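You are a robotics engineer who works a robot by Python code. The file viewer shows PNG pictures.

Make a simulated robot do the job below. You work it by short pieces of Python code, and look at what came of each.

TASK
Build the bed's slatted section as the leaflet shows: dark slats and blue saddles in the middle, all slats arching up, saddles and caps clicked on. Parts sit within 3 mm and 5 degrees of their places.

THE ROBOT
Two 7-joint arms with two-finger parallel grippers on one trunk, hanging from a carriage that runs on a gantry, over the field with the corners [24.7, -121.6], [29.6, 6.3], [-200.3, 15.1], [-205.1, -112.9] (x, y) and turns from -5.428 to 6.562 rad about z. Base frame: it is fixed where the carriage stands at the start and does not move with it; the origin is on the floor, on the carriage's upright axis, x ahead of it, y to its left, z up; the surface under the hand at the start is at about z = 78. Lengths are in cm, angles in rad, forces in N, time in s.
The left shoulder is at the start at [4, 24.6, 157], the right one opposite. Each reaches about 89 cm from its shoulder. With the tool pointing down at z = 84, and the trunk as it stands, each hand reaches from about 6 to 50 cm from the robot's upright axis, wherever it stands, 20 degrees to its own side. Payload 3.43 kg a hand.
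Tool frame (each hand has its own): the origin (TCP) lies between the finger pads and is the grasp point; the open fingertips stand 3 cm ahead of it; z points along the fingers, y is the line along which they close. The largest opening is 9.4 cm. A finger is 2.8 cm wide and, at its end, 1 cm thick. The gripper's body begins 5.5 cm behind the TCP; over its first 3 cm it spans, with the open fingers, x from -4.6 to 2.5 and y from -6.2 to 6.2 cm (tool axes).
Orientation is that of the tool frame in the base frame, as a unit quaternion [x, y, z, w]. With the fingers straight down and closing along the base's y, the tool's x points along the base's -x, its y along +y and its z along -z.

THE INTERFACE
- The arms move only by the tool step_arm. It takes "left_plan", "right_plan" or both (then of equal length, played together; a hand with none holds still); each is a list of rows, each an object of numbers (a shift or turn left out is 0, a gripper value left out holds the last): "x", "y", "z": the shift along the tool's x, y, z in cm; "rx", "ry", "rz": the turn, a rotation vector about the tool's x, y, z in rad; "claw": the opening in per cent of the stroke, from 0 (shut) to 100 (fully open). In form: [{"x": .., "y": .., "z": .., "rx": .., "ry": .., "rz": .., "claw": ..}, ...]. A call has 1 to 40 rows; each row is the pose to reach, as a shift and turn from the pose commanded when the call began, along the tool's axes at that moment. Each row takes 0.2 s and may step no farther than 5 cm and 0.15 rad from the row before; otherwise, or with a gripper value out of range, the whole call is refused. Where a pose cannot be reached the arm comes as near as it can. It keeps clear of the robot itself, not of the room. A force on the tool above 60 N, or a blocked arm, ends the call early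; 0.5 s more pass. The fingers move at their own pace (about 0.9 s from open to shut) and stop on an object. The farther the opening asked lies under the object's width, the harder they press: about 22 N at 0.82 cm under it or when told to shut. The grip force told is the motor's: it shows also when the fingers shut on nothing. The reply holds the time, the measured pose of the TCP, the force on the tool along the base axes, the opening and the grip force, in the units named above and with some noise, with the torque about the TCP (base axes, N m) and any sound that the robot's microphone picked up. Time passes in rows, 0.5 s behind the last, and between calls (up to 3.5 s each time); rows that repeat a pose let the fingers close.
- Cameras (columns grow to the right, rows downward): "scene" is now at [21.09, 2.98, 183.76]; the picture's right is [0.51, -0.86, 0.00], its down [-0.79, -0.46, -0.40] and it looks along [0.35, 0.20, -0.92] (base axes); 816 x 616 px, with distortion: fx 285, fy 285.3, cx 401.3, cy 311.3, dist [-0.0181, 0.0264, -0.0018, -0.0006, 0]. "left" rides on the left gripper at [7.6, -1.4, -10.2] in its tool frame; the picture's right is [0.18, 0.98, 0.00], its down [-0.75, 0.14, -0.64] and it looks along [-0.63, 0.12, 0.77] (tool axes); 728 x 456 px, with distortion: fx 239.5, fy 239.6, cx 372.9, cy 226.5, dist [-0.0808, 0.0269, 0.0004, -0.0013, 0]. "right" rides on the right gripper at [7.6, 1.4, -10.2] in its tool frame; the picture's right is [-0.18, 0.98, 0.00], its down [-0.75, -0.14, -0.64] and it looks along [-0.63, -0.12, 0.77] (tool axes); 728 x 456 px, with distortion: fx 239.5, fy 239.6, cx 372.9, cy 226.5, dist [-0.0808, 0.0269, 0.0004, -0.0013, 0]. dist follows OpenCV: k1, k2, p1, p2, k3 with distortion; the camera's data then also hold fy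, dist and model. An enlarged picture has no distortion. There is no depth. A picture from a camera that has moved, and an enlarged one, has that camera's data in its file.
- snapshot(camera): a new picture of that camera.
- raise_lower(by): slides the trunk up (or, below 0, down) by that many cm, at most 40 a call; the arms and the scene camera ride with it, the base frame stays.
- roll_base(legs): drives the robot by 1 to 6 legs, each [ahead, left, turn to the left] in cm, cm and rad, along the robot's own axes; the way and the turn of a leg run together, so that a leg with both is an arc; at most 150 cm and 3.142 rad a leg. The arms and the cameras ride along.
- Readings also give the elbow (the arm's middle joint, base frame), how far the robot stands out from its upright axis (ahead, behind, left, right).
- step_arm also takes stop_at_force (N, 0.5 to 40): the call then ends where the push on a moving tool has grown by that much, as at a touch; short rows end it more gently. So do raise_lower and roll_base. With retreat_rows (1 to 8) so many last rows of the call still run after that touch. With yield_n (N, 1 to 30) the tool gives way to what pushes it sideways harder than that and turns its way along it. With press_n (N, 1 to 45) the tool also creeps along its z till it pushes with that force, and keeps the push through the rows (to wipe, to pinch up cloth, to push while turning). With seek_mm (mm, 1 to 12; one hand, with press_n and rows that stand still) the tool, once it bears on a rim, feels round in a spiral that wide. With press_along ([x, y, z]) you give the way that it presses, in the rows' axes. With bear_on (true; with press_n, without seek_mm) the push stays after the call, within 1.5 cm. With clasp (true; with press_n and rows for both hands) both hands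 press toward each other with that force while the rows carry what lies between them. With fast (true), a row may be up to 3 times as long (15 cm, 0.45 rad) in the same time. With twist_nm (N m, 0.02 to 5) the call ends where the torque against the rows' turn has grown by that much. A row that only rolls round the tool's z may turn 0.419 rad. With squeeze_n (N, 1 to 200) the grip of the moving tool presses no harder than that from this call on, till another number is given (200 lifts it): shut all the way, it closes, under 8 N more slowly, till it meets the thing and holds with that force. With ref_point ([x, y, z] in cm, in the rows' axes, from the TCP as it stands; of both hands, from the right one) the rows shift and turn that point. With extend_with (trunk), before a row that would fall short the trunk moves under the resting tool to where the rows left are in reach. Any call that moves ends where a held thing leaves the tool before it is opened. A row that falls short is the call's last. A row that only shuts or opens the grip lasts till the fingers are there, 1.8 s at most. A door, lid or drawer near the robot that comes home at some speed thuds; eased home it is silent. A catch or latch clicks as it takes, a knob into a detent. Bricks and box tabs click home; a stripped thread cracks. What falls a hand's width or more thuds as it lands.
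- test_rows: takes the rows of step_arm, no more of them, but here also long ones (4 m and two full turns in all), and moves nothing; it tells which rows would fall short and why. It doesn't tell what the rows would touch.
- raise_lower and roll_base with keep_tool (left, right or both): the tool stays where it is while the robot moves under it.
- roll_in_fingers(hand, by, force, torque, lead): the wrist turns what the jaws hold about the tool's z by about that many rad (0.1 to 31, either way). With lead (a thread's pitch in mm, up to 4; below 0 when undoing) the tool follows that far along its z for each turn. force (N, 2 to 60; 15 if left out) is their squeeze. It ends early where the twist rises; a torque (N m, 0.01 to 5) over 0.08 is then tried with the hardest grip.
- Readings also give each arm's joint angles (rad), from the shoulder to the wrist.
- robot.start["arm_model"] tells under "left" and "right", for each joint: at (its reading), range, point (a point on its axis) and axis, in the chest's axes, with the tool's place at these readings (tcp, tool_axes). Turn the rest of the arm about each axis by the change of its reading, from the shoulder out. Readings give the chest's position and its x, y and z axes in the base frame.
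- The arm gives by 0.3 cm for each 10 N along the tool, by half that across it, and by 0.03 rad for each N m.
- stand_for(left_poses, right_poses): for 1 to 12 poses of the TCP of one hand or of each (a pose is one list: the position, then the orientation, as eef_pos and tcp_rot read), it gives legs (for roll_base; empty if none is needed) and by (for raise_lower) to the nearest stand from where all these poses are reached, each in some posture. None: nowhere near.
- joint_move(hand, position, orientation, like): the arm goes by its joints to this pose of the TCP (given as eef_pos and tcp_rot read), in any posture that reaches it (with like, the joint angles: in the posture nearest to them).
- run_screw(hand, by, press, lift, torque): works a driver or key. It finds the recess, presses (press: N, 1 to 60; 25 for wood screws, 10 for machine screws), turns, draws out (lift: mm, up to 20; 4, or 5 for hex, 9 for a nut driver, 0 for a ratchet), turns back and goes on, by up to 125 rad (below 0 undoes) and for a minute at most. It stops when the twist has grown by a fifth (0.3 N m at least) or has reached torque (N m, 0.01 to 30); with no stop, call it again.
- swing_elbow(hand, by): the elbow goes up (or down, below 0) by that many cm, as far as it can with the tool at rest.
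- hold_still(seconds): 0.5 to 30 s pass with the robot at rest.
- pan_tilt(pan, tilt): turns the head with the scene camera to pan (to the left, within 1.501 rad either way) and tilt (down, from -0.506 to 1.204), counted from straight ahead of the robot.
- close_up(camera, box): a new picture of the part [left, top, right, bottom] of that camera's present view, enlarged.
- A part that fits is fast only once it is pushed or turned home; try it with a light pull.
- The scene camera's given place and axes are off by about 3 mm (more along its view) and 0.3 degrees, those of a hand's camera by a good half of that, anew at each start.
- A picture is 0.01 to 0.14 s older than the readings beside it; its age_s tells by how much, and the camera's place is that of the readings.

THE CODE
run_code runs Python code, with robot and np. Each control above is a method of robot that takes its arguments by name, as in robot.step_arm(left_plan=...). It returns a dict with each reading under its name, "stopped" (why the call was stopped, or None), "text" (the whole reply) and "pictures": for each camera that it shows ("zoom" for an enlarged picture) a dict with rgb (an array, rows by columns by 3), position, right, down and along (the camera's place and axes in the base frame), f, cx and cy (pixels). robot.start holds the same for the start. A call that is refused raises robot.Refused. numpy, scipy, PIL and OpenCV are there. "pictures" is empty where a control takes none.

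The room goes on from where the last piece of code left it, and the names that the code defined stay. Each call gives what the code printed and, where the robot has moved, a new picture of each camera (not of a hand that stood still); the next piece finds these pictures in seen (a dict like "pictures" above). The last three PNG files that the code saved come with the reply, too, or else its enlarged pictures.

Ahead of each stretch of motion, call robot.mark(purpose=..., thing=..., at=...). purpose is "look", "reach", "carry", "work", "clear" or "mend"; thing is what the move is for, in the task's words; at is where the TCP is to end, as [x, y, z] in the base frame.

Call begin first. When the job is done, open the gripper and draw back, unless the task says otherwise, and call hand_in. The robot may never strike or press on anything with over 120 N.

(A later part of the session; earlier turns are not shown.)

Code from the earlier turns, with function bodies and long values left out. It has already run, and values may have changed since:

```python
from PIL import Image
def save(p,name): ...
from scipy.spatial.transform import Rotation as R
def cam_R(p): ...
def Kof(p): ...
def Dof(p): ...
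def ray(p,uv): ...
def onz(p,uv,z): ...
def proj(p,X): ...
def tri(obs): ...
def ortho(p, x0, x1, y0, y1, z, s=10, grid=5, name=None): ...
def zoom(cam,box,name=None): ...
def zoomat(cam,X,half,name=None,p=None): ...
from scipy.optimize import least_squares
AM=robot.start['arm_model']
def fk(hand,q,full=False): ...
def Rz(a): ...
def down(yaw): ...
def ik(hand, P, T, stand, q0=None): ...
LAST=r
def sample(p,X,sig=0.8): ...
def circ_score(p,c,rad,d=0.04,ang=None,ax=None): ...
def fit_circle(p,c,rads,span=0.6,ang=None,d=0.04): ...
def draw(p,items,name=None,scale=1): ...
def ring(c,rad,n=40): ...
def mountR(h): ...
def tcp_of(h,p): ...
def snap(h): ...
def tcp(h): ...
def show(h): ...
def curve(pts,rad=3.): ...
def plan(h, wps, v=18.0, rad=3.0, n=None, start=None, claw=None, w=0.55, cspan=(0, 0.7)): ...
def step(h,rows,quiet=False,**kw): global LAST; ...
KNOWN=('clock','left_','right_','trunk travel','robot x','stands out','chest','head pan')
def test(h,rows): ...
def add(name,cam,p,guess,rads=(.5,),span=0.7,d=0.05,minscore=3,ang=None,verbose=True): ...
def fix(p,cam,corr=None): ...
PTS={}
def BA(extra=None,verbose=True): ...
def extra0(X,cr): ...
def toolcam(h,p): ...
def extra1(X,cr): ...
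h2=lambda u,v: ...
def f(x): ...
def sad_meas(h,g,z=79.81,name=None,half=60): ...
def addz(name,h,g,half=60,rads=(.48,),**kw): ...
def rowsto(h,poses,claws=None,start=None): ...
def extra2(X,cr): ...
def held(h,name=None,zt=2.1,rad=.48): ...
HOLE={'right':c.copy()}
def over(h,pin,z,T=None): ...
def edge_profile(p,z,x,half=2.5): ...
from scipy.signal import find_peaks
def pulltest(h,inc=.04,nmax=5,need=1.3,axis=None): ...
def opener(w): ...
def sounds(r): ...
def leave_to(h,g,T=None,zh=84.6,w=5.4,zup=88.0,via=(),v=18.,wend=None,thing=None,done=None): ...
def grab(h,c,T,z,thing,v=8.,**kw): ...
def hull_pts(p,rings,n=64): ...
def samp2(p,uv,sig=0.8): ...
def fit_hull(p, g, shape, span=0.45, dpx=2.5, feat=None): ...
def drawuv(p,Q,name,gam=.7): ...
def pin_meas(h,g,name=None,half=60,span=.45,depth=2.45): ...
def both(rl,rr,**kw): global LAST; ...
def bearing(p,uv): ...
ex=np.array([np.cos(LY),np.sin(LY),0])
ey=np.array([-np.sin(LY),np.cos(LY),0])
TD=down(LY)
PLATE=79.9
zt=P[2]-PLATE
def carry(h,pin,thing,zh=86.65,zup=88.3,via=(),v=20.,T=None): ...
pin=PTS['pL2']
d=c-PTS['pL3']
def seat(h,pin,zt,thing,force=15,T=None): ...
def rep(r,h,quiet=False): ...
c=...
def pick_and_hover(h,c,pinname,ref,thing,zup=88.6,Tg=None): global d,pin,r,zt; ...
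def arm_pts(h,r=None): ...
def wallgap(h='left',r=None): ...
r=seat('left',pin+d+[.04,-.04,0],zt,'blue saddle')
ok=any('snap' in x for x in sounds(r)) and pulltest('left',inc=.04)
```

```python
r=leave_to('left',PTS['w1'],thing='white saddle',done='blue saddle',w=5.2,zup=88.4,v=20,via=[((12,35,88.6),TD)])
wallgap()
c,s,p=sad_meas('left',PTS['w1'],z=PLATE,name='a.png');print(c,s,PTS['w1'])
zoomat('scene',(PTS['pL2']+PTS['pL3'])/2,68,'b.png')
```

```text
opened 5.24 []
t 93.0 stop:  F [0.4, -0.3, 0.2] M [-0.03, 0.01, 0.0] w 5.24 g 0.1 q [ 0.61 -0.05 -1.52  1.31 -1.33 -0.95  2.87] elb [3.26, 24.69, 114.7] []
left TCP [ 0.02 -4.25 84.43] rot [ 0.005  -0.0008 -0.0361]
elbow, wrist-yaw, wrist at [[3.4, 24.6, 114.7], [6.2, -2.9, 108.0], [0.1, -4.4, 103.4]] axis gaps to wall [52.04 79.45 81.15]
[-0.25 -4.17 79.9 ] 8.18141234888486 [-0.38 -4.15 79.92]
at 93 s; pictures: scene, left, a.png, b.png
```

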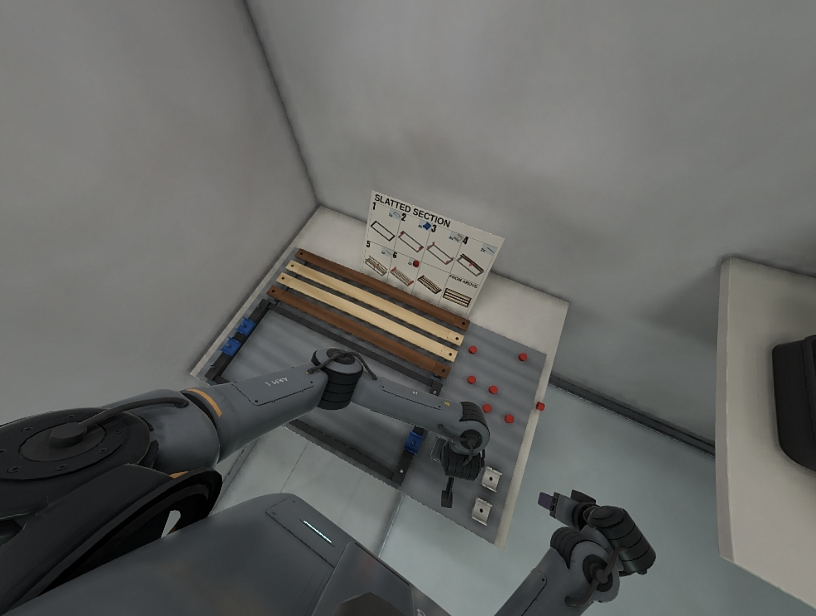

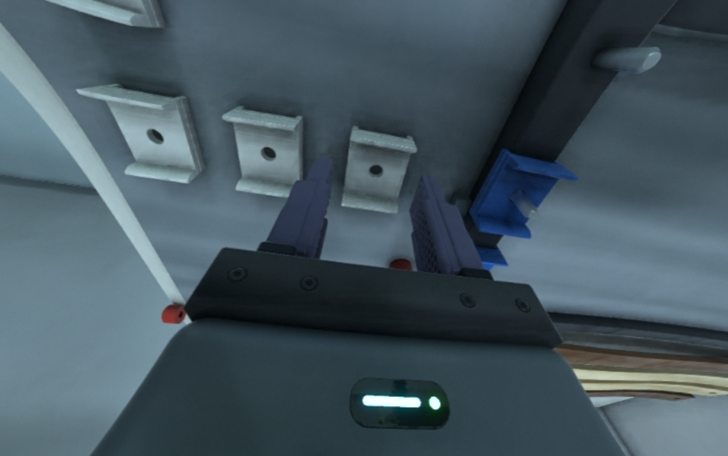

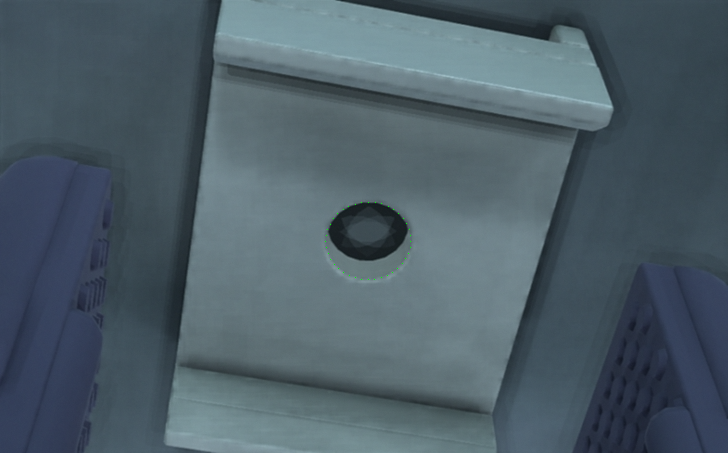

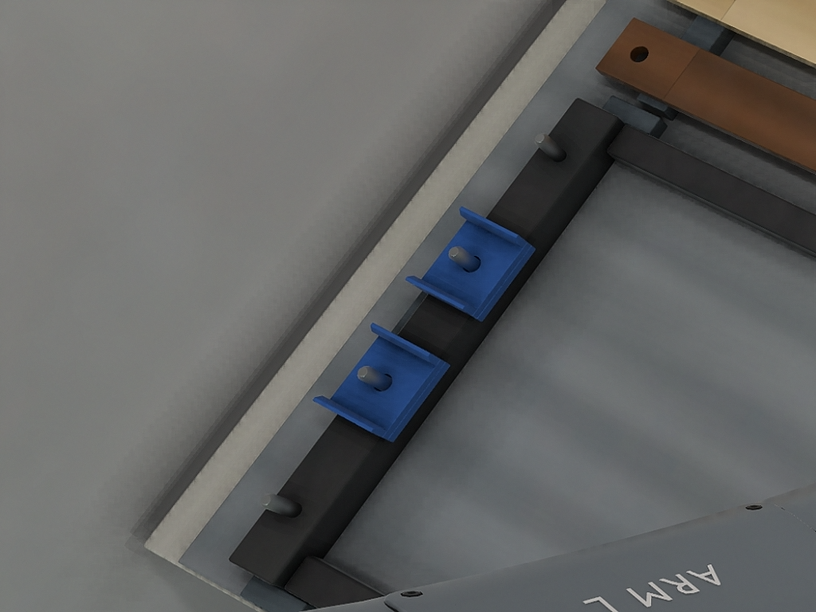

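```python
robot.mark(purpose='reach',thing='white saddle',at=[-0.25,-4.17,82.05])
r=robot.swing_elbow(hand='left',by=-6);LAST=r;rep(r,'left');wallgap()
c,s,p=sad_meas('left',PTS['w1'],z=PLATE);print(c,s,PTS['w1'])
```

```text
t 94.6 stop:  F [0.3, 0.2, -0.7] M [-0.01, 0.01, 0.02] w 5.24 g 0.1 q [ 0.14 -0.04 -0.97  1.4  -1.01 -1.47  2.06] elb [-9.28, 27.04, 109.19] []
left TCP [ 0.1  -4.07 84.44] rot [ 0.0033  0.0012 -0.0368]
elbow, wrist-yaw, wrist at [[-9.3, 27.1, 109.0], [4.0, 2.4, 104.2], [0.1, -4.3, 103.4]] axis gaps to wall [50.01 74.18 81.04]
[-0.24 -4.01 79.9 ] 8.253824846860851 [-0.38 -4.15 79.92]
at 95 s; pictures: scene, 269_zoom.png
```

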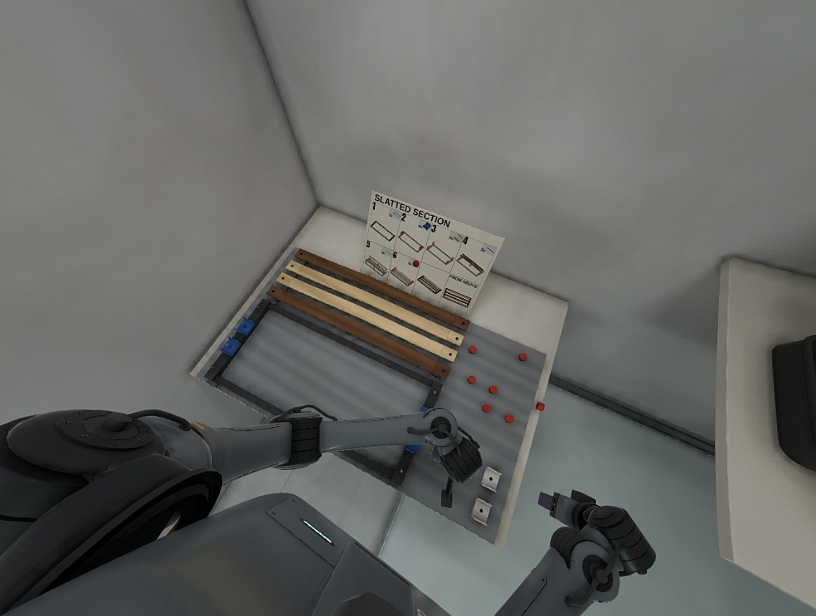

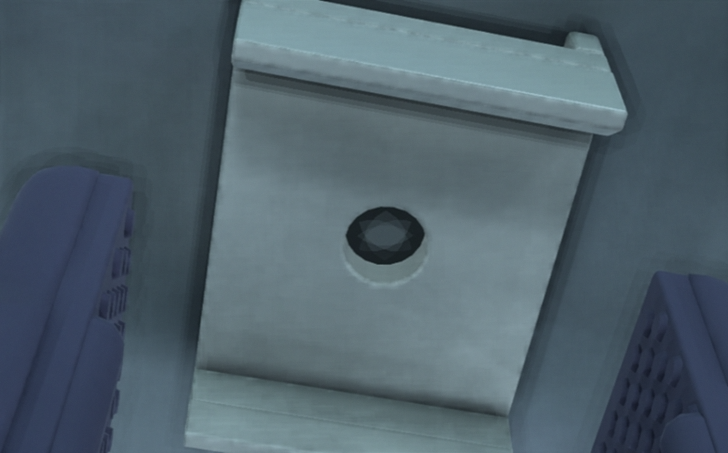

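```python
def carry(h,pin,thing,zh=86.65,zup=88.3,via=(),v=20.,T=None):
    T=TD if T is None else T
    P,T0=tcp(h);robot.mark(purpose='carry',thing=thing,at=list(over(h,pin,83.85,T)))
    if h=='left' and pin[1]>50:
        tgt=over(h,pin,zup,T);pre=tgt+np.array([min(3,(14-tgt[0])*.25),-7,0])
        mid=np.array([max(13,(P[0]+tgt[0])/2),32,zup])
        rows=plan(h,[((P[0],P[1],zup),T0),(mid,T),(pre,T)],rad=[1.8,18],v=v,start=(P,T0))
        t=robot.test_rows(**{h+'_plan':rows});assert 'every row is in reach' in t['text'],t['text']
        r=step(h,rows);pts=arm_pts(h,r);off=(pts[4]-pts[5])@ey;print('wrist-yaw offset toward wall',round(off,1))
        assert off<1.2 and r['stopped'] is None
        rows=plan(h,[(tgt-[0,0,.3],T),(over(h,pin,zh,T),T)],rad=1.3,v=12)
        return step(h,rows)
    rows=plan(h,[((P[0],P[1],zup),T0)]+list(via)+[(over(h,pin,zup,T),T),(over(h,pin,zh,T),T)],rad=[1.8]+[8]*len(via)+[1.3],v=v,start=(P,T0))
    t=robot.test_rows(**{h+'_plan':rows});assert 'every row is in reach' in t['text'],t['text']
    return step(h,rows)
def pick_and_hover(h,c,pinname,ref,thing,zup=88.6,Tg=None,depth=1.95):
    global zt,d,pin,r
    r=grab(h,(c[0],c[1]),TD if Tg is None else Tg,82.05,thing)
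    P,T=tcp(h);zt=P[2]-PLATE
    c,s,t=held(h,zt=zt);print('hole',c,s);HOLE[h]=c
    assert 3.6<r[h+'_width']<4.0 and abs(c[0])<.45 and abs(c[1])<.2
    pin=PTS[pinname]
    r=carry(h,pin,thing,zh=83.75+zt+.9,zup=zup)
    c,s,t=held(h,zt=zt);print('hole',c,s)
    d=np.zeros(3)
    if ref:
        c,s=pin_meas(h,PTS[ref],'b.png',depth=depth);d=c-PTS[ref];print('d',d,s)
    p=fix(zoom(h,[333,165,413,215]),h);draw(p,[ring(pin+d,.22)],'c.png')
pick_and_hover('left',c,'pL1','pL2','white saddle',zup=88.8);wallgap()
```

```text
t 96.5 stop:  F [0.3, 0.1, 0.8] M [0.01, -0.01, 0.02] w 3.84 g 21.6 q [ 0.19 -0.02 -1.08  1.34 -0.91 -1.37  2.06] elb [-7.86, 27.83, 109.2] []
left TCP [-0.32 -4.15 81.97] rot [ 0.0017  0.     -0.0341]
hole [-0.05 -0.03  2.07] 7.769791352062932
t 101.2 stop:  F [0.1, -0.3, 0.6] M [0.0, -0.03, -0.01] w 3.84 g 22.1 q [ 0.13  0.13  1.05  1.44 -0.87 -1.63 -0.1 ] elb [-8.58, 38.02, 109.03] []
left TCP [16.14 61.25 88.99] rot [-0.0015  0.0004 -0.0373]
wrist-yaw offset toward wall -0.8
t 103.1 stop:  F [-0.2, -0.2, 0.6] M [-0.04, 0.0, -0.03] w 3.84 g 22.2 q [ 0.12  0.33  1.01  1.16 -0.79 -1.47 -0.17] elb [-8.0, 44.59, 111.49] []
left TCP [16.2  68.27 86.69] rot [-0.0008  0.     -0.037 ]
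hole [-0.05 -0.03  2.07] 8.230321043452662
d [-0.1   0.14  0.  ] 9.190137173880585
elbow, wrist-yaw, wrist at [[-8.1, 44.7, 111.5], [8.7, 67.2, 106.5], [16.4, 68.2, 105.7]] axis gaps to wall [32.43  9.33  8.03]
at 103 s; pictures: scene, left, b.png, c.png
```

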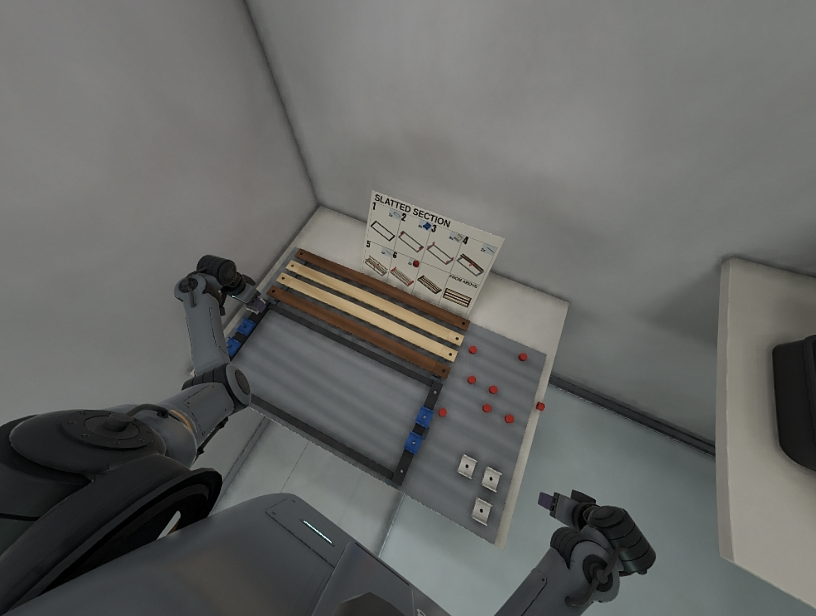

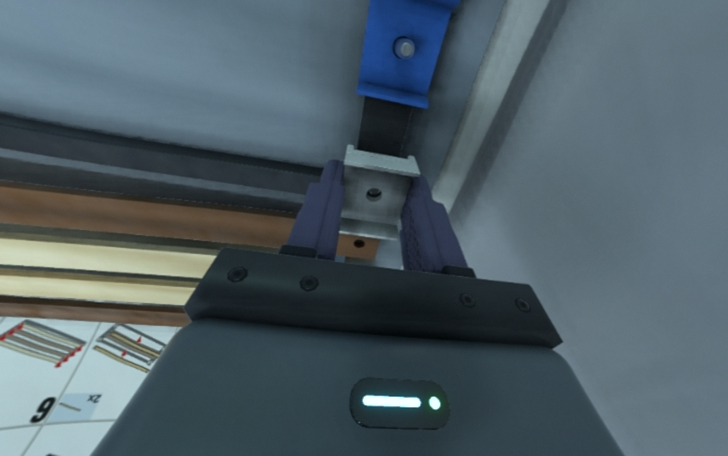

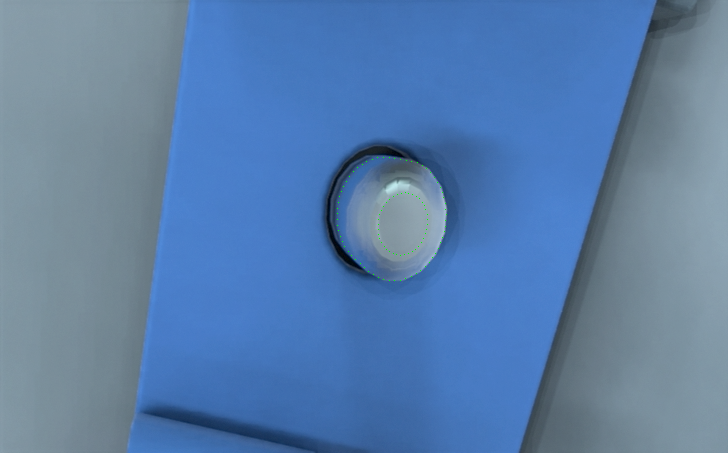

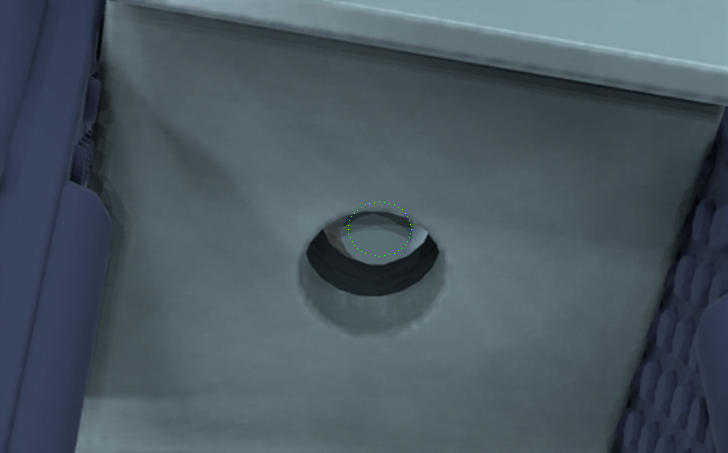

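```python
r=seat('left',pin+d+[.04,-.02,0],zt,'white saddle')
ok=any('snap' in x for x in sounds(r)) and pulltest('left',inc=.04);print(ok)
if ok:
    r=leave_to('left',PTS['w2'],thing='white saddle',done='white saddle',w=5.2,zup=88.6,v=20,via=[((13,32,88.8),TD)])
    c,s,p=sad_meas('left',PTS['w2'],z=PLATE,name='a.png');print(c,s,PTS['w2'])
```

```text
t 105.7 stop: stopped in row 10 (left hand): the force on the tool changed by as much as  F [-3.7, -2.1, 2.7] M [0.02, 0.0, -0.02] w 3.84 g 21.8 q [ 0.1   0.38  0.93  1.05 -0.73 -1.36 -0.18] elb [-8.18, 46.28, 111.86] ['heard: snap']
left TCP [16.48 68.28 83.82] rot [-0.      0.0009 -0.0469]
  pull 1 [-1.84, -0.51, -0.87] [16.48 68.27 83.82] []
  pull 2 [-2.0, 1.63, -3.35] [16.48 68.27 83.82] []
True
opened 5.2 []
t 115.8 stop:  F [0.4, -0.7, 0.8] M [0.04, 0.01, -0.03] w 5.2 g 0.1 q [ 0.61 -0.26 -1.52  1.04 -1.23 -0.93  2.76] elb [2.03, 17.95, 115.99] []
left TCP [ -0.43 -11.23  84.54] rot [ 0.0009 -0.0019 -0.0365]
[ -0.53 -11.2   79.9 ] 8.561345218275425 [ -0.64 -11.22  79.91]
at 116 s; pictures: scene, left, a.png
```

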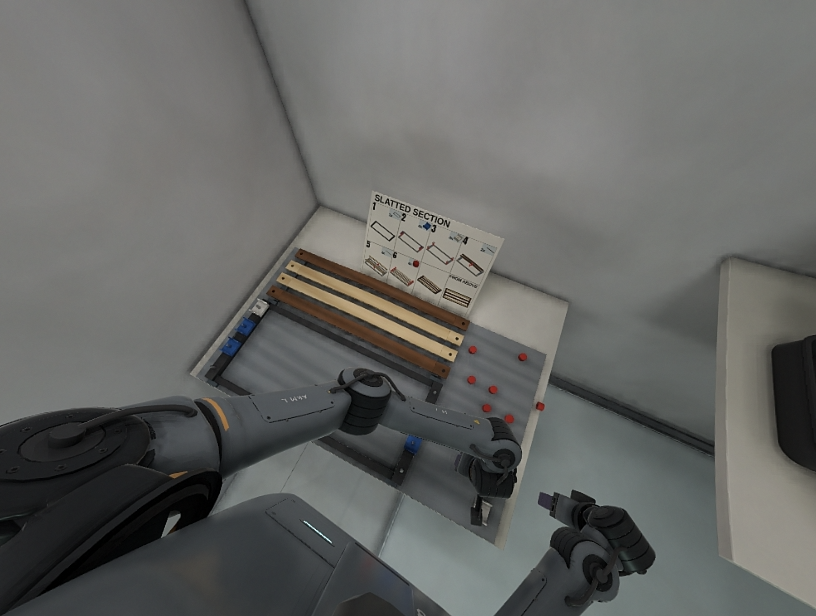

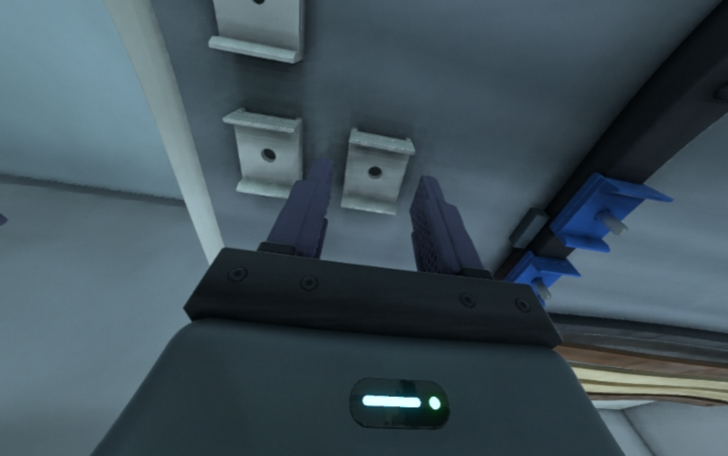

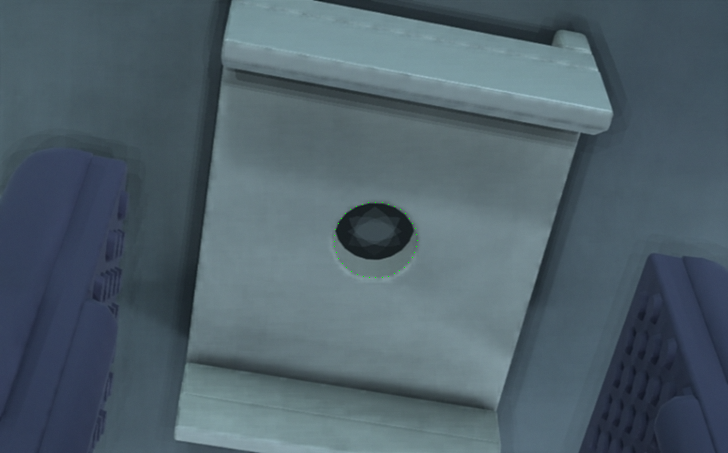

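```python
pick_and_hover('left',c,'pL4',None,'white saddle',zup=88.8);wallgap()
```

```text
t 118.5 stop:  F [0.4, 0.2, 2.9] M [-0.01, 0.02, 0.02] w 3.84 g 22.1 q [ 0.73 -0.32 -1.78  0.96 -1.13 -0.68  2.86] elb [3.48, 16.08, 118.48] []
left TCP [ -0.32 -11.17  81.9 ] rot [-0.0006  0.0008 -0.0379]
hole [ 0.25 -0.02  2.  ] 7.961786885367751
Traceback (most recent call last):
  File "code54", line 2, in <module>
    pick_and_hover('left',c,'pL4',None,'white saddle',zup=88.8);wallgap()
    ~~~~~~~~~~~~~~^^^^^^^^^^^^^^^^^^^^^^^^^^^^^^^^^^^^^^^^^^^^^
  File "code52", line 24, in pick_and_hover
    r=carry(h,pin,thing,zh=83.75+zt+.9,zup=zup)
  File "code52", line 9, in carry
    t=robot.test_rows(**{h+'_plan':rows});assert 'every row is in reach' in t['text'],t['text']
                                                 ^^^^^^^^^^^^^^^^^^^^^^^^^^^^^^^^^^^^
AssertionError: left hand would fall short: row 5, 6, 7 (row 5: joint 5, 7 at its end (1 is at the shoulder); short by 2.9 cm and 0.0 rad; another posture of the arm reaches the last pose; with extend_with the robot looks for a place from which the rows are in reach)
at 119 s; pictures: scene, left, 307_zoom.png
```

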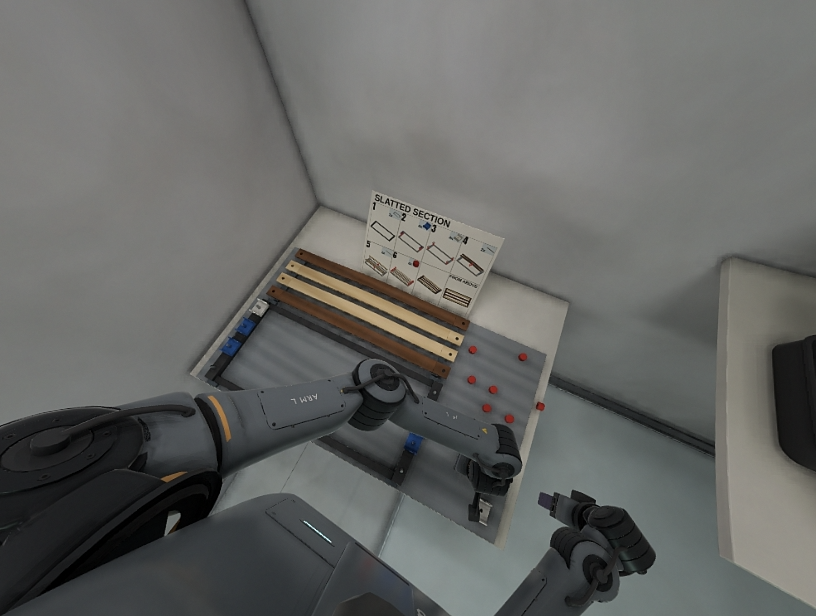

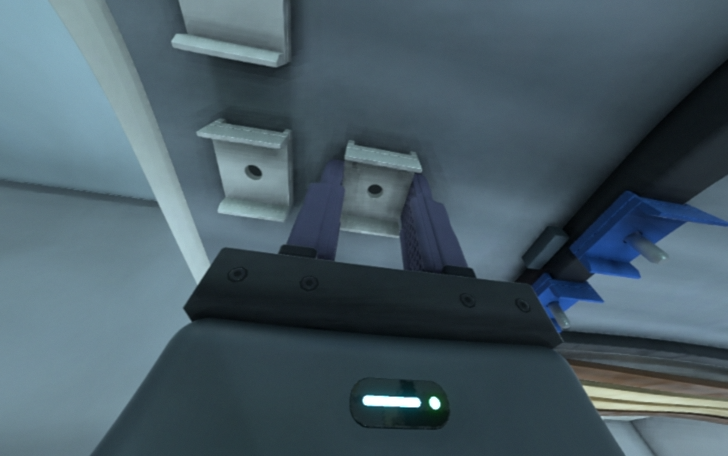

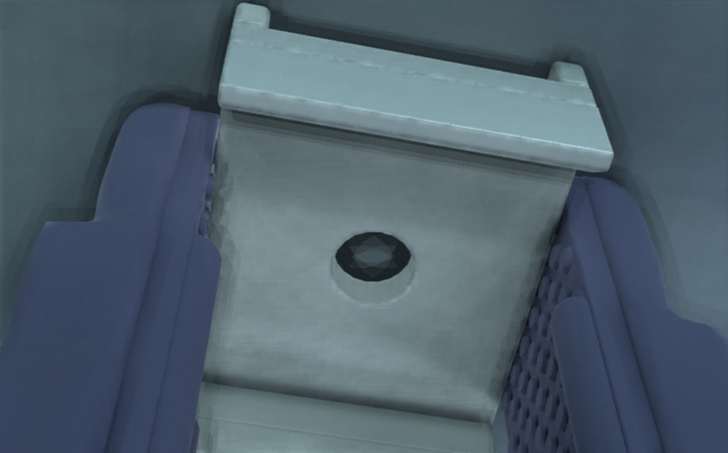

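```python
P,T=tcp('left');robot.mark(purpose='carry',thing='white saddle',at=list(over('left',pin,83.8)))
r=step('left',plan('left',[(P+[0,0,3.0],T)],v=10))
r=robot.swing_elbow(hand='left',by=-10);LAST=r;rep(r,'left')
r=carry('left',pin,'white saddle',zh=83.75+zt+.85,zup=88.8)
c,s,t=held('left',zt=zt);print('hole',c,s);wallgap()
p=fix(zoom('left',[333,165,413,215]),'left');draw(p,[ring(pin,.22)],'c.png')
```

```text
t 119.7 stop:  F [1.0, 0.4, -0.9] M [-0.01, 0.01, 0.02] w 3.84 g 22.2 q [ 0.7  -0.28 -1.64  1.05 -1.25 -0.81  2.88] elb [3.52, 17.2, 117.71] []
left TCP [ -0.44 -10.94  84.94] rot [ 0.0039  0.0013 -0.0371]
t 120.4 stop:  F [0.4, 0.8, 0.0] M [-0.03, -0.04, 0.0] w 3.84 g 21.9 q [ 0.66 -0.27 -1.59  1.05 -1.25 -0.86  2.84] elb [2.67, 17.46, 117.15] []
left TCP [ -0.43 -10.98  84.95] rot [ 0.0036  0.0014 -0.037 ]
Traceback (most recent call last):
  File "code55", line 5, in <module>
    r=carry('left',pin,'white saddle',zh=83.75+zt+.85,zup=88.8)
  File "code52", line 9, in carry
    t=robot.test_rows(**{h+'_plan':rows});assert 'every row is in reach' in t['text'],t['text']
                                                 ^^^^^^^^^^^^^^^^^^^^^^^^^^^^^^^^^^^^
AssertionError: left hand would fall short: row 4, 5 (row 4: joint 5, 7 at its end (1 is at the shoulder); short by 1.9 cm and 0.0 rad; another posture of the arm reaches the last pose; with extend_with the robot looks for a place from which the rows are in reach)
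at 120 s; pictures: scene, left
```

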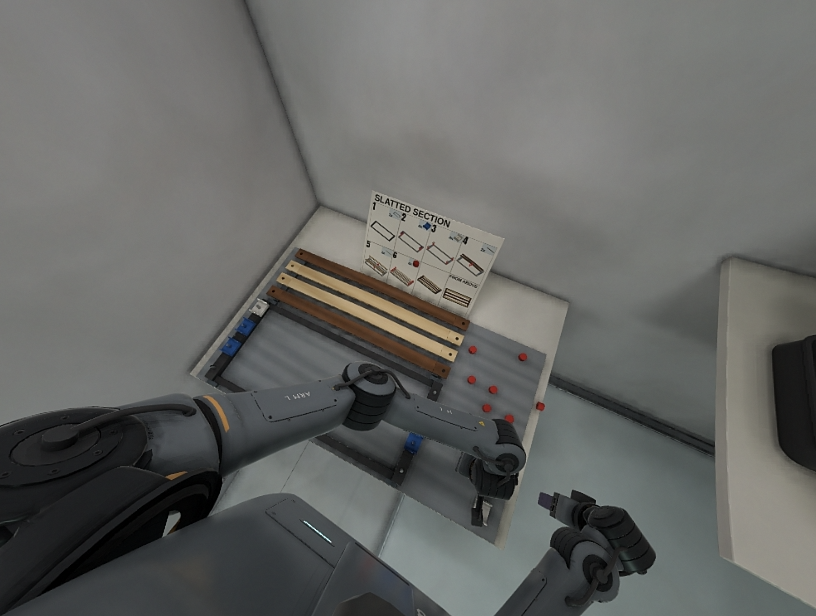

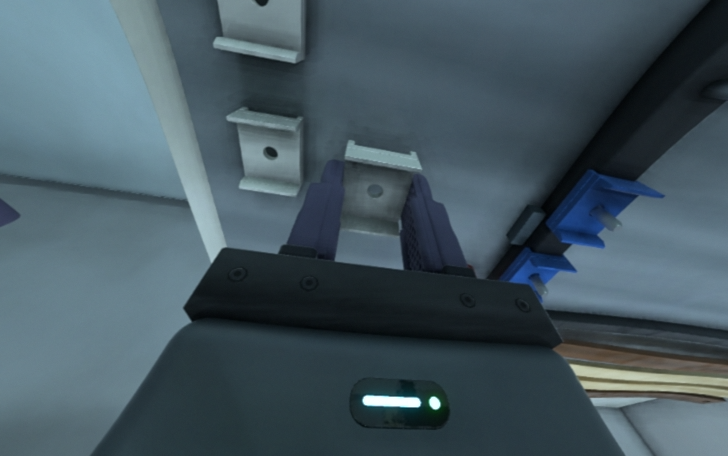

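```python
print(r['text'].split('\n')[-3:])
P,T0=tcp('left');zup=88.8
tgt=over('left',pin,zup);pre=tgt+np.array([3,-7,0]);mid=np.array([13,32,zup])
for yw in(-.25,-.4,-.6):
    rows=plan('left',[((P[0]+1,P[1]+4,zup),down(yw)),(mid,down(yw/2)),(pre,TD)],rad=[2.5,18],v=20,start=(P,T0))
    print(yw,len(rows));test('left',rows)
```

```text
['chest position: [-22.09, 7.93, 142.21]', 'chest axes: [[0.9926, -0.1215, 0.0001], [0.1215, 0.9926, -0.0001], [-0.0001, 0.0001, 1.0]]', 'head pan, tilt: [0.531, 1.157]']
-0.25 23
every row is in reach
-0.4 25
every row is in reach
-0.6 27
every row is in reach
at 120 s; pictures: scene
```

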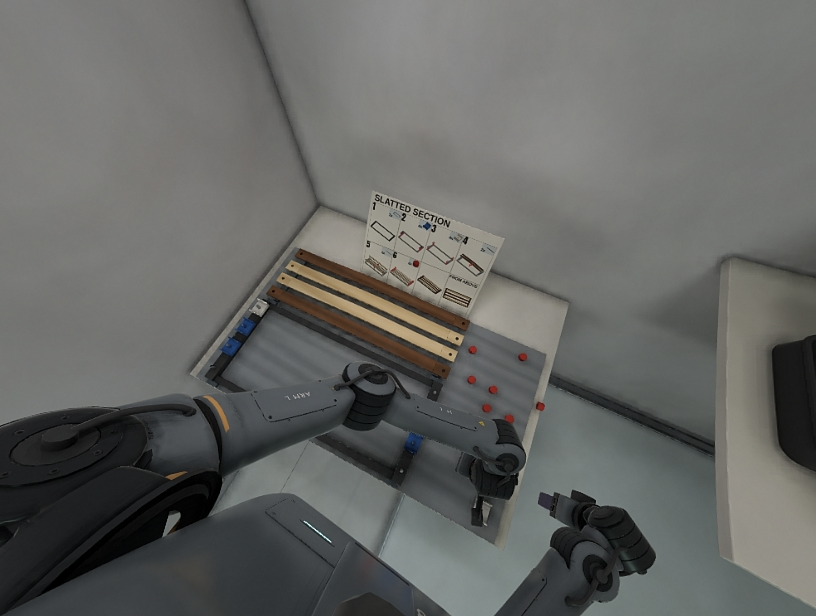

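```python
robot.mark(purpose='carry',thing='white saddle',at=list(over('left',pin,83.8)))
rows=plan('left',[((P[0]+1,P[1]+4,zup),down(-.27)),(mid,down(-.15)),(pre,TD)],rad=[2.5,18],v=20,start=(P,T0))
r=step('left',rows);pts=arm_pts('left',r);off=(pts[4]-pts[5])@ey;print('offset',off);wallgap()
if off<1.2:
    r=step('left',plan('left',[(tgt-[0,0,.3],TD),(over('left',pin,83.75+zt+.85),TD)],rad=1.3,v=12));wallgap()
    c,s,t=held('left',zt=zt);print('hole',c,s)
    p=fix(zoom('left',[333,165,413,215]),'left');draw(p,[ring(pin,.22)],'c.png')
```

```text
t 125.5 stop:  F [-0.4, 0.7, -1.0] M [0.04, 0.0, 0.01] w 3.84 g 21.9 q [ 0.57  1.67 -1.81  1.83 -0.33 -0.16  1.68] elb [-11.51, 65.92, 142.0] []
left TCP [-2.91 61.86 88.37] rot [-0.0027 -0.0035 -0.041 ]
offset 1.2344444433418549
elbow, wrist-yaw, wrist at [[-11.8, 65.9, 141.9], [-2.8, 63.3, 115.0], [-2.9, 62.1, 107.3]] axis gaps to wall [11.39 13.58 14.81]
at 126 s; pictures: scene, left
```

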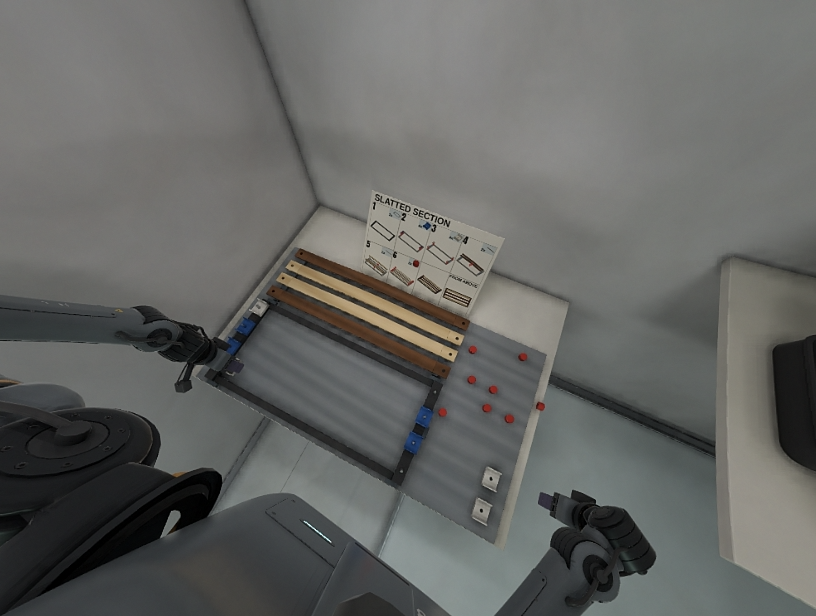

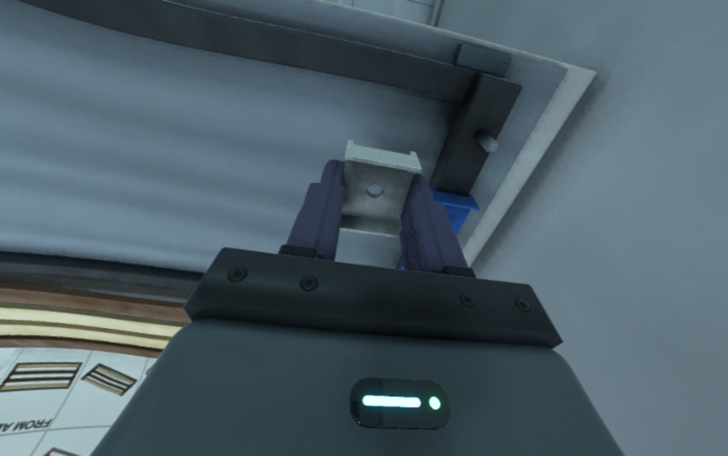

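```python
r=robot.swing_elbow(hand='left',by=-34);LAST=r;rep(r,'left');wallgap();print([l for l in r['text'].split('\n') if not l.startswith(KNOWN)])
```

```text
t 127.3 stop:  F [0.1, -0.5, 1.3] M [0.0, -0.02, -0.02] w 3.84 g 21.5 q [ 1.44  1.76 -2.53  1.82 -0.48 -0.19  1.58] elb [-15.93, 65.91, 140.03] []
left TCP [-2.97 61.96 88.31] rot [-0.005  -0.0036 -0.0396]
elbow, wrist-yaw, wrist at [[-16.1, 65.8, 140.1], [-2.9, 63.4, 115.0], [-2.9, 61.9, 107.3]] axis gaps to wall [11.59 13.53 15.05]
['left hand out of reach, approached as far as the arm can: row 1']
at 127 s; pictures: scene
```

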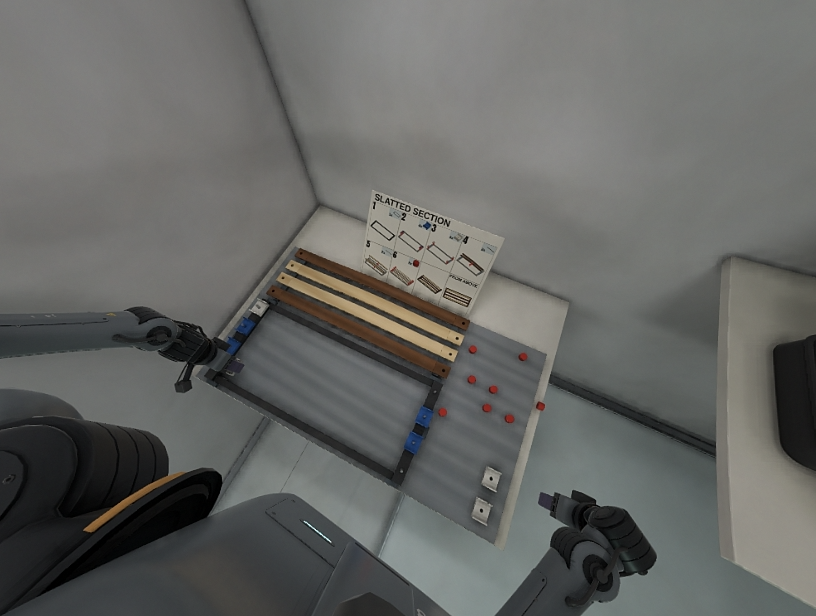

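```python
def simq(h,poses,q0=None,r=None):
    r=r or LAST;A=np.array(r['chest axes']);Rb=A.T if A[0][1]<0 else A;c=np.array(r['chest position'])
    q=np.array(r[h+'_joint angles'] if q0 is None else q0,float);rg=np.array(AM[h]['range']);out=[]
    for P,T in poses:
        Pc=Rb.T@(np.array(P)-c);Tc=Rb.T@T;qs=q.copy()
        def f(x):
            p,t=fk(h,x);return np.r_[p-Pc,30*R.from_matrix(t@Tc.T).as_rotvec(),.3*(x-qs)]
        s=least_squares(f,np.clip(q,rg[:,0]+.02,rg[:,1]-.02),bounds=(rg[:,0]+.01,rg[:,1]-.01));q=s.x
        out.append((q.copy(),np.linalg.norm(s.fun[:6]),fk(h,q,True)[2]@Rb.T+c))
    return out
P,T0=tcp('left')
poses=[(P+(tgt-P)*f,TD) for f in np.linspace(.2,1,5)]+[(over('left',pin,z),TD) for z in(86.6,85,83.5)]
for q,e,pts in simq('left',poses): print(q,round(e,2),8-(pts[3:6]-PTS['pL2'])@ey)
test('left',plan('left',[(tgt-[0,0,.4],TD),(over('left',pin,83.2),TD)],rad=1.3,v=12))
```

```text
[ 1.43  1.78 -2.52  1.79 -0.49 -0.16  1.55] 0.0 [11.64 12.3  13.57]
[ 1.42  1.8  -2.51  1.76 -0.49 -0.13  1.51] 0.0 [11.68 11.14 12.17]
[ 1.41  1.82 -2.5   1.73 -0.49 -0.1   1.48] 0.0 [11.73  9.99 10.77]
[ 1.41  1.83 -2.5   1.69 -0.49 -0.07  1.46] 0.0 [11.78  8.84  9.36]
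[ 1.4   1.84 -2.5   1.66 -0.48 -0.03  1.43] 0.0 [11.81  7.71  7.96]
[ 1.3   1.71 -2.56  1.61 -0.32  0.    1.53] 0.0 [11.52  7.99  7.96]
[ 1.19  1.61 -2.56  1.56 -0.2   0.02  1.62] 0.0 [11.64  8.14  7.96]
[ 1.1   1.53 -2.56  1.52 -0.11  0.04  1.68] 0.0 [11.97  8.24  7.96]
every row is in reach
at 127 s; pictures: scene
```

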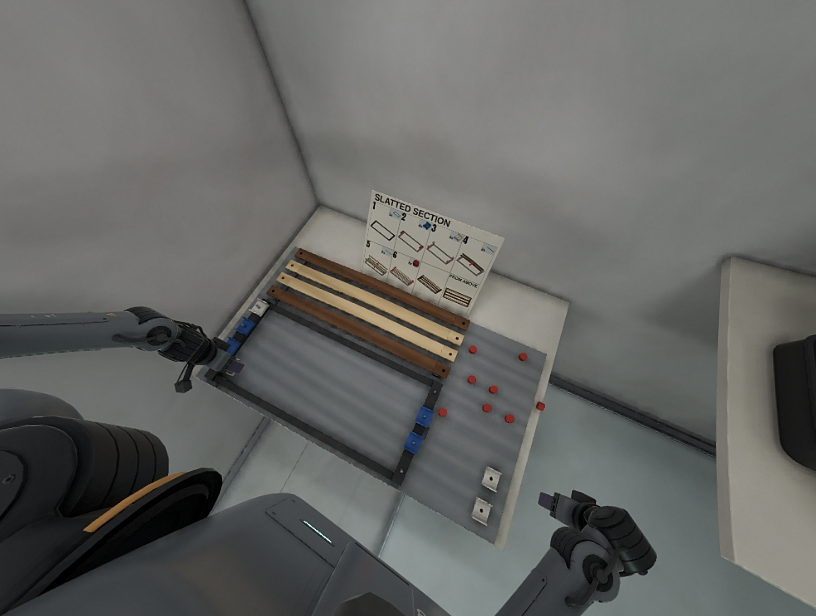

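```python
robot.mark(purpose='carry',thing='white saddle',at=list(over('left',pin,83.8)))
r=step('left',plan('left',[(tgt-[0,0,.5],TD),(over('left',pin,83.75+zt+.9),TD)],rad=1.0,v=10));wallgap()
c,s,t=held('left',zt=zt);print('hole',c,s)
p=fix(zoom('left',[333,165,413,215]),'left');draw(p,[ring(pin,.22)],'c.png')
pn=fix(zoom('left',[300,60,460,160]),'left');save(pn,'b.png')
for x in(-3.1,):
    ys=np.arange(-2.5,2.5,.01);X=np.array([[pin[0],pin[1],81.25]])[None]+np.arange(x-.2,x+.2,.05)[:,None,None]*ex+ys[None,:,None]*ey
    g=np.abs(np.gradient(sample(pn,X).mean((0,2))));pk,_=find_peaks(g,height=g.max()*.25,distance=8);print(ys[pk],g[pk])
```

```text
t 129.1 stop:  F [-0.2, -0.3, 0.2] M [-0.01, -0.02, 0.01] w 3.84 g 21.8 q [ 1.17  1.67 -2.48  1.6  -0.27  0.01  1.58] elb [-13.28, 65.88, 140.72] []
left TCP [-5.49 68.96 86.67] rot [ 0.0023  0.0008 -0.0314]
elbow, wrist-yaw, wrist at [[-13.2, 65.8, 140.7], [-5.6, 68.8, 113.4], [-5.5, 68.9, 105.6]] axis gaps to wall [11.57  8.22  8.15]
hole [ 0.25 -0.03  2.  ] 8.598649531962746
[-1.68 -1.54  1.44] [2.76 9.59 7.66]
at 129 s; pictures: scene, left, c.png, b.png
```

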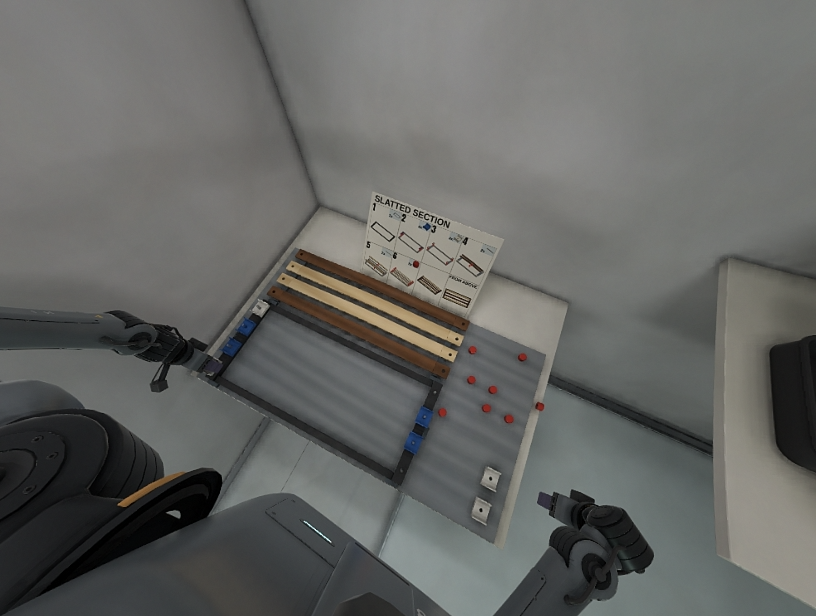

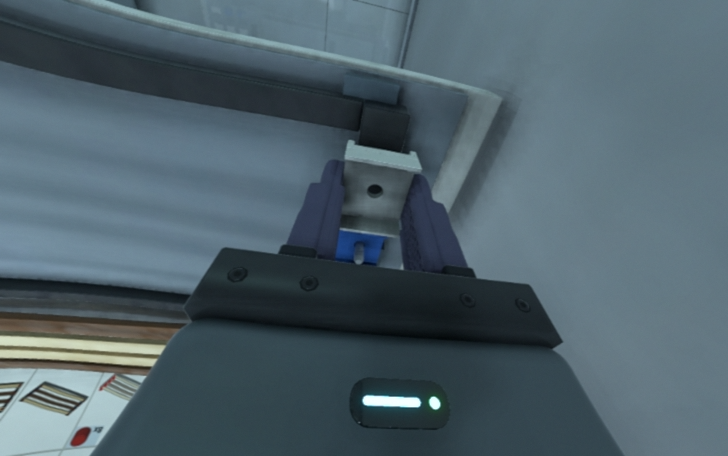

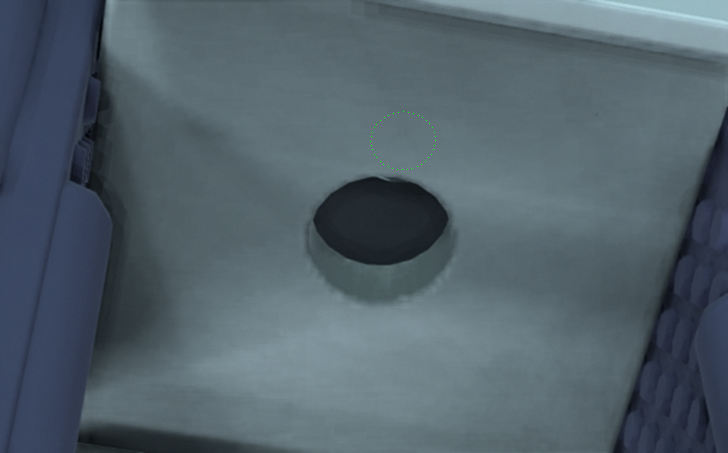

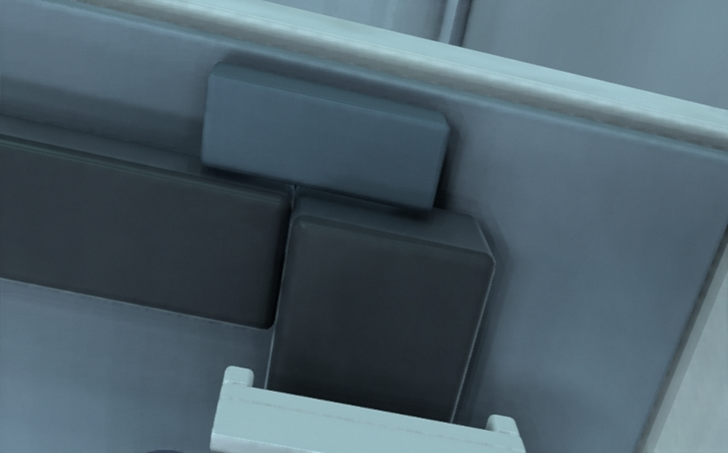

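```python
r=seat('left',pin+[0,-.05,0],zt,'white saddle')
ok=any('snap' in x for x in sounds(r)) and pulltest('left',inc=.04);print(ok);wallgap()
```

```text
t 132.0 stop: stopped in row 12 (left hand): the force on the tool changed by as much as  F [1.2, -0.2, -0.1] M [-0.04, -0.02, 0.03] w 3.84 g 21.9 q [ 1.02  1.54 -2.47  1.52 -0.12  0.03  1.67] elb [-9.57, 65.41, 138.46] []
left TCP [-5.88 68.97 83.82] rot [ 0.0023 -0.0011 -0.0411]
False
elbow, wrist-yaw, wrist at [[-9.7, 65.3, 138.6], [-5.7, 68.7, 110.6], [-5.6, 68.9, 102.8]] axis gaps to wall [11.91  8.34  8.11]
at 132 s; pictures: scene, left
```

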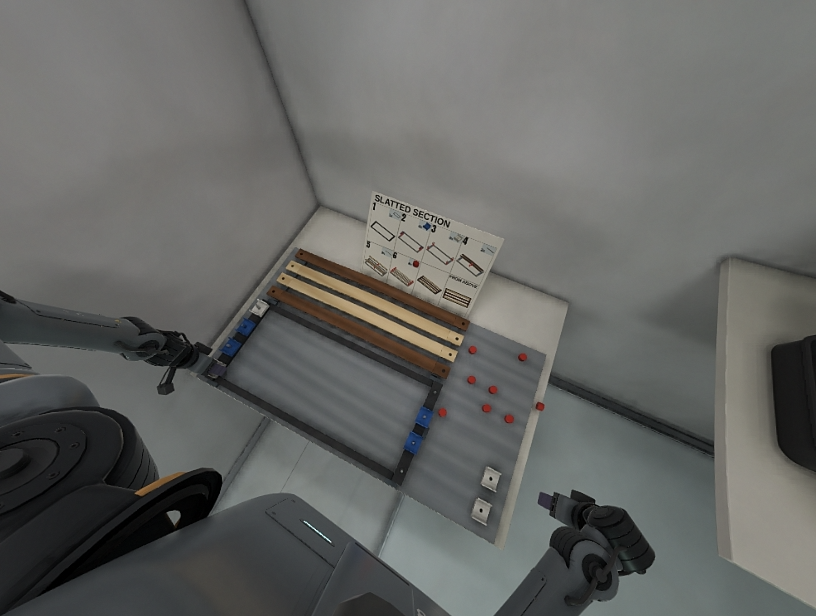

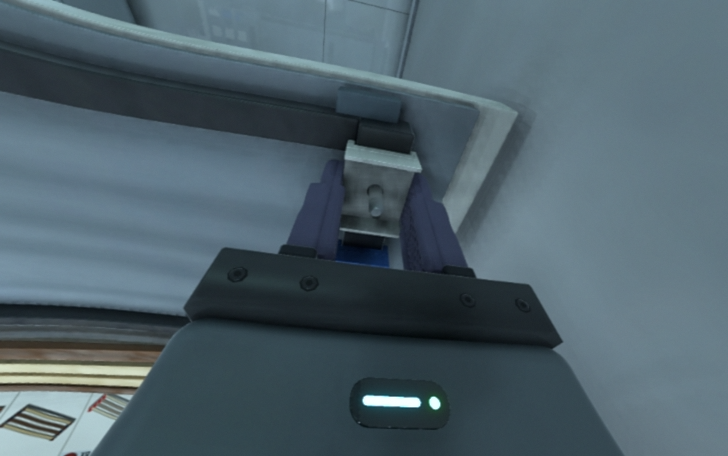

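```python
c,s,t=held('left','a.png',zt=zt)
p=fix(zoom('left',[290,80,470,200]),'left');Image.fromarray((255*(p['rgb']/255.)**.7).astype('uint8')).save('b.png')
p=fix(zoomat('scene',pin-[0,0,2],68),'scene');Image.fromarray((255*(p['rgb']/255.)**.7).astype('uint8')).save('c.png')
print(r['text'][-400:])
```

```text
robot x, y, heading: [-22.11, 7.62, -0.123]
stands out: [32.1, 12.5, 67.6, 42.4]
chest position: [-22.06, 7.94, 142.28]
chest axes: [[0.9926, -0.1215, 0.0001], [0.1215, 0.9926, 0.0], [-0.0001, 0.0001, 1.0]]
head pan, tilt: [0.531, 1.157]
stopped in row 12 (left hand): the force on the tool changed by as much as was asked; the commanded pose now lies on the row's line, as far along as the tool got
at 132 s; pictures: a.png, b.png, c.png
```

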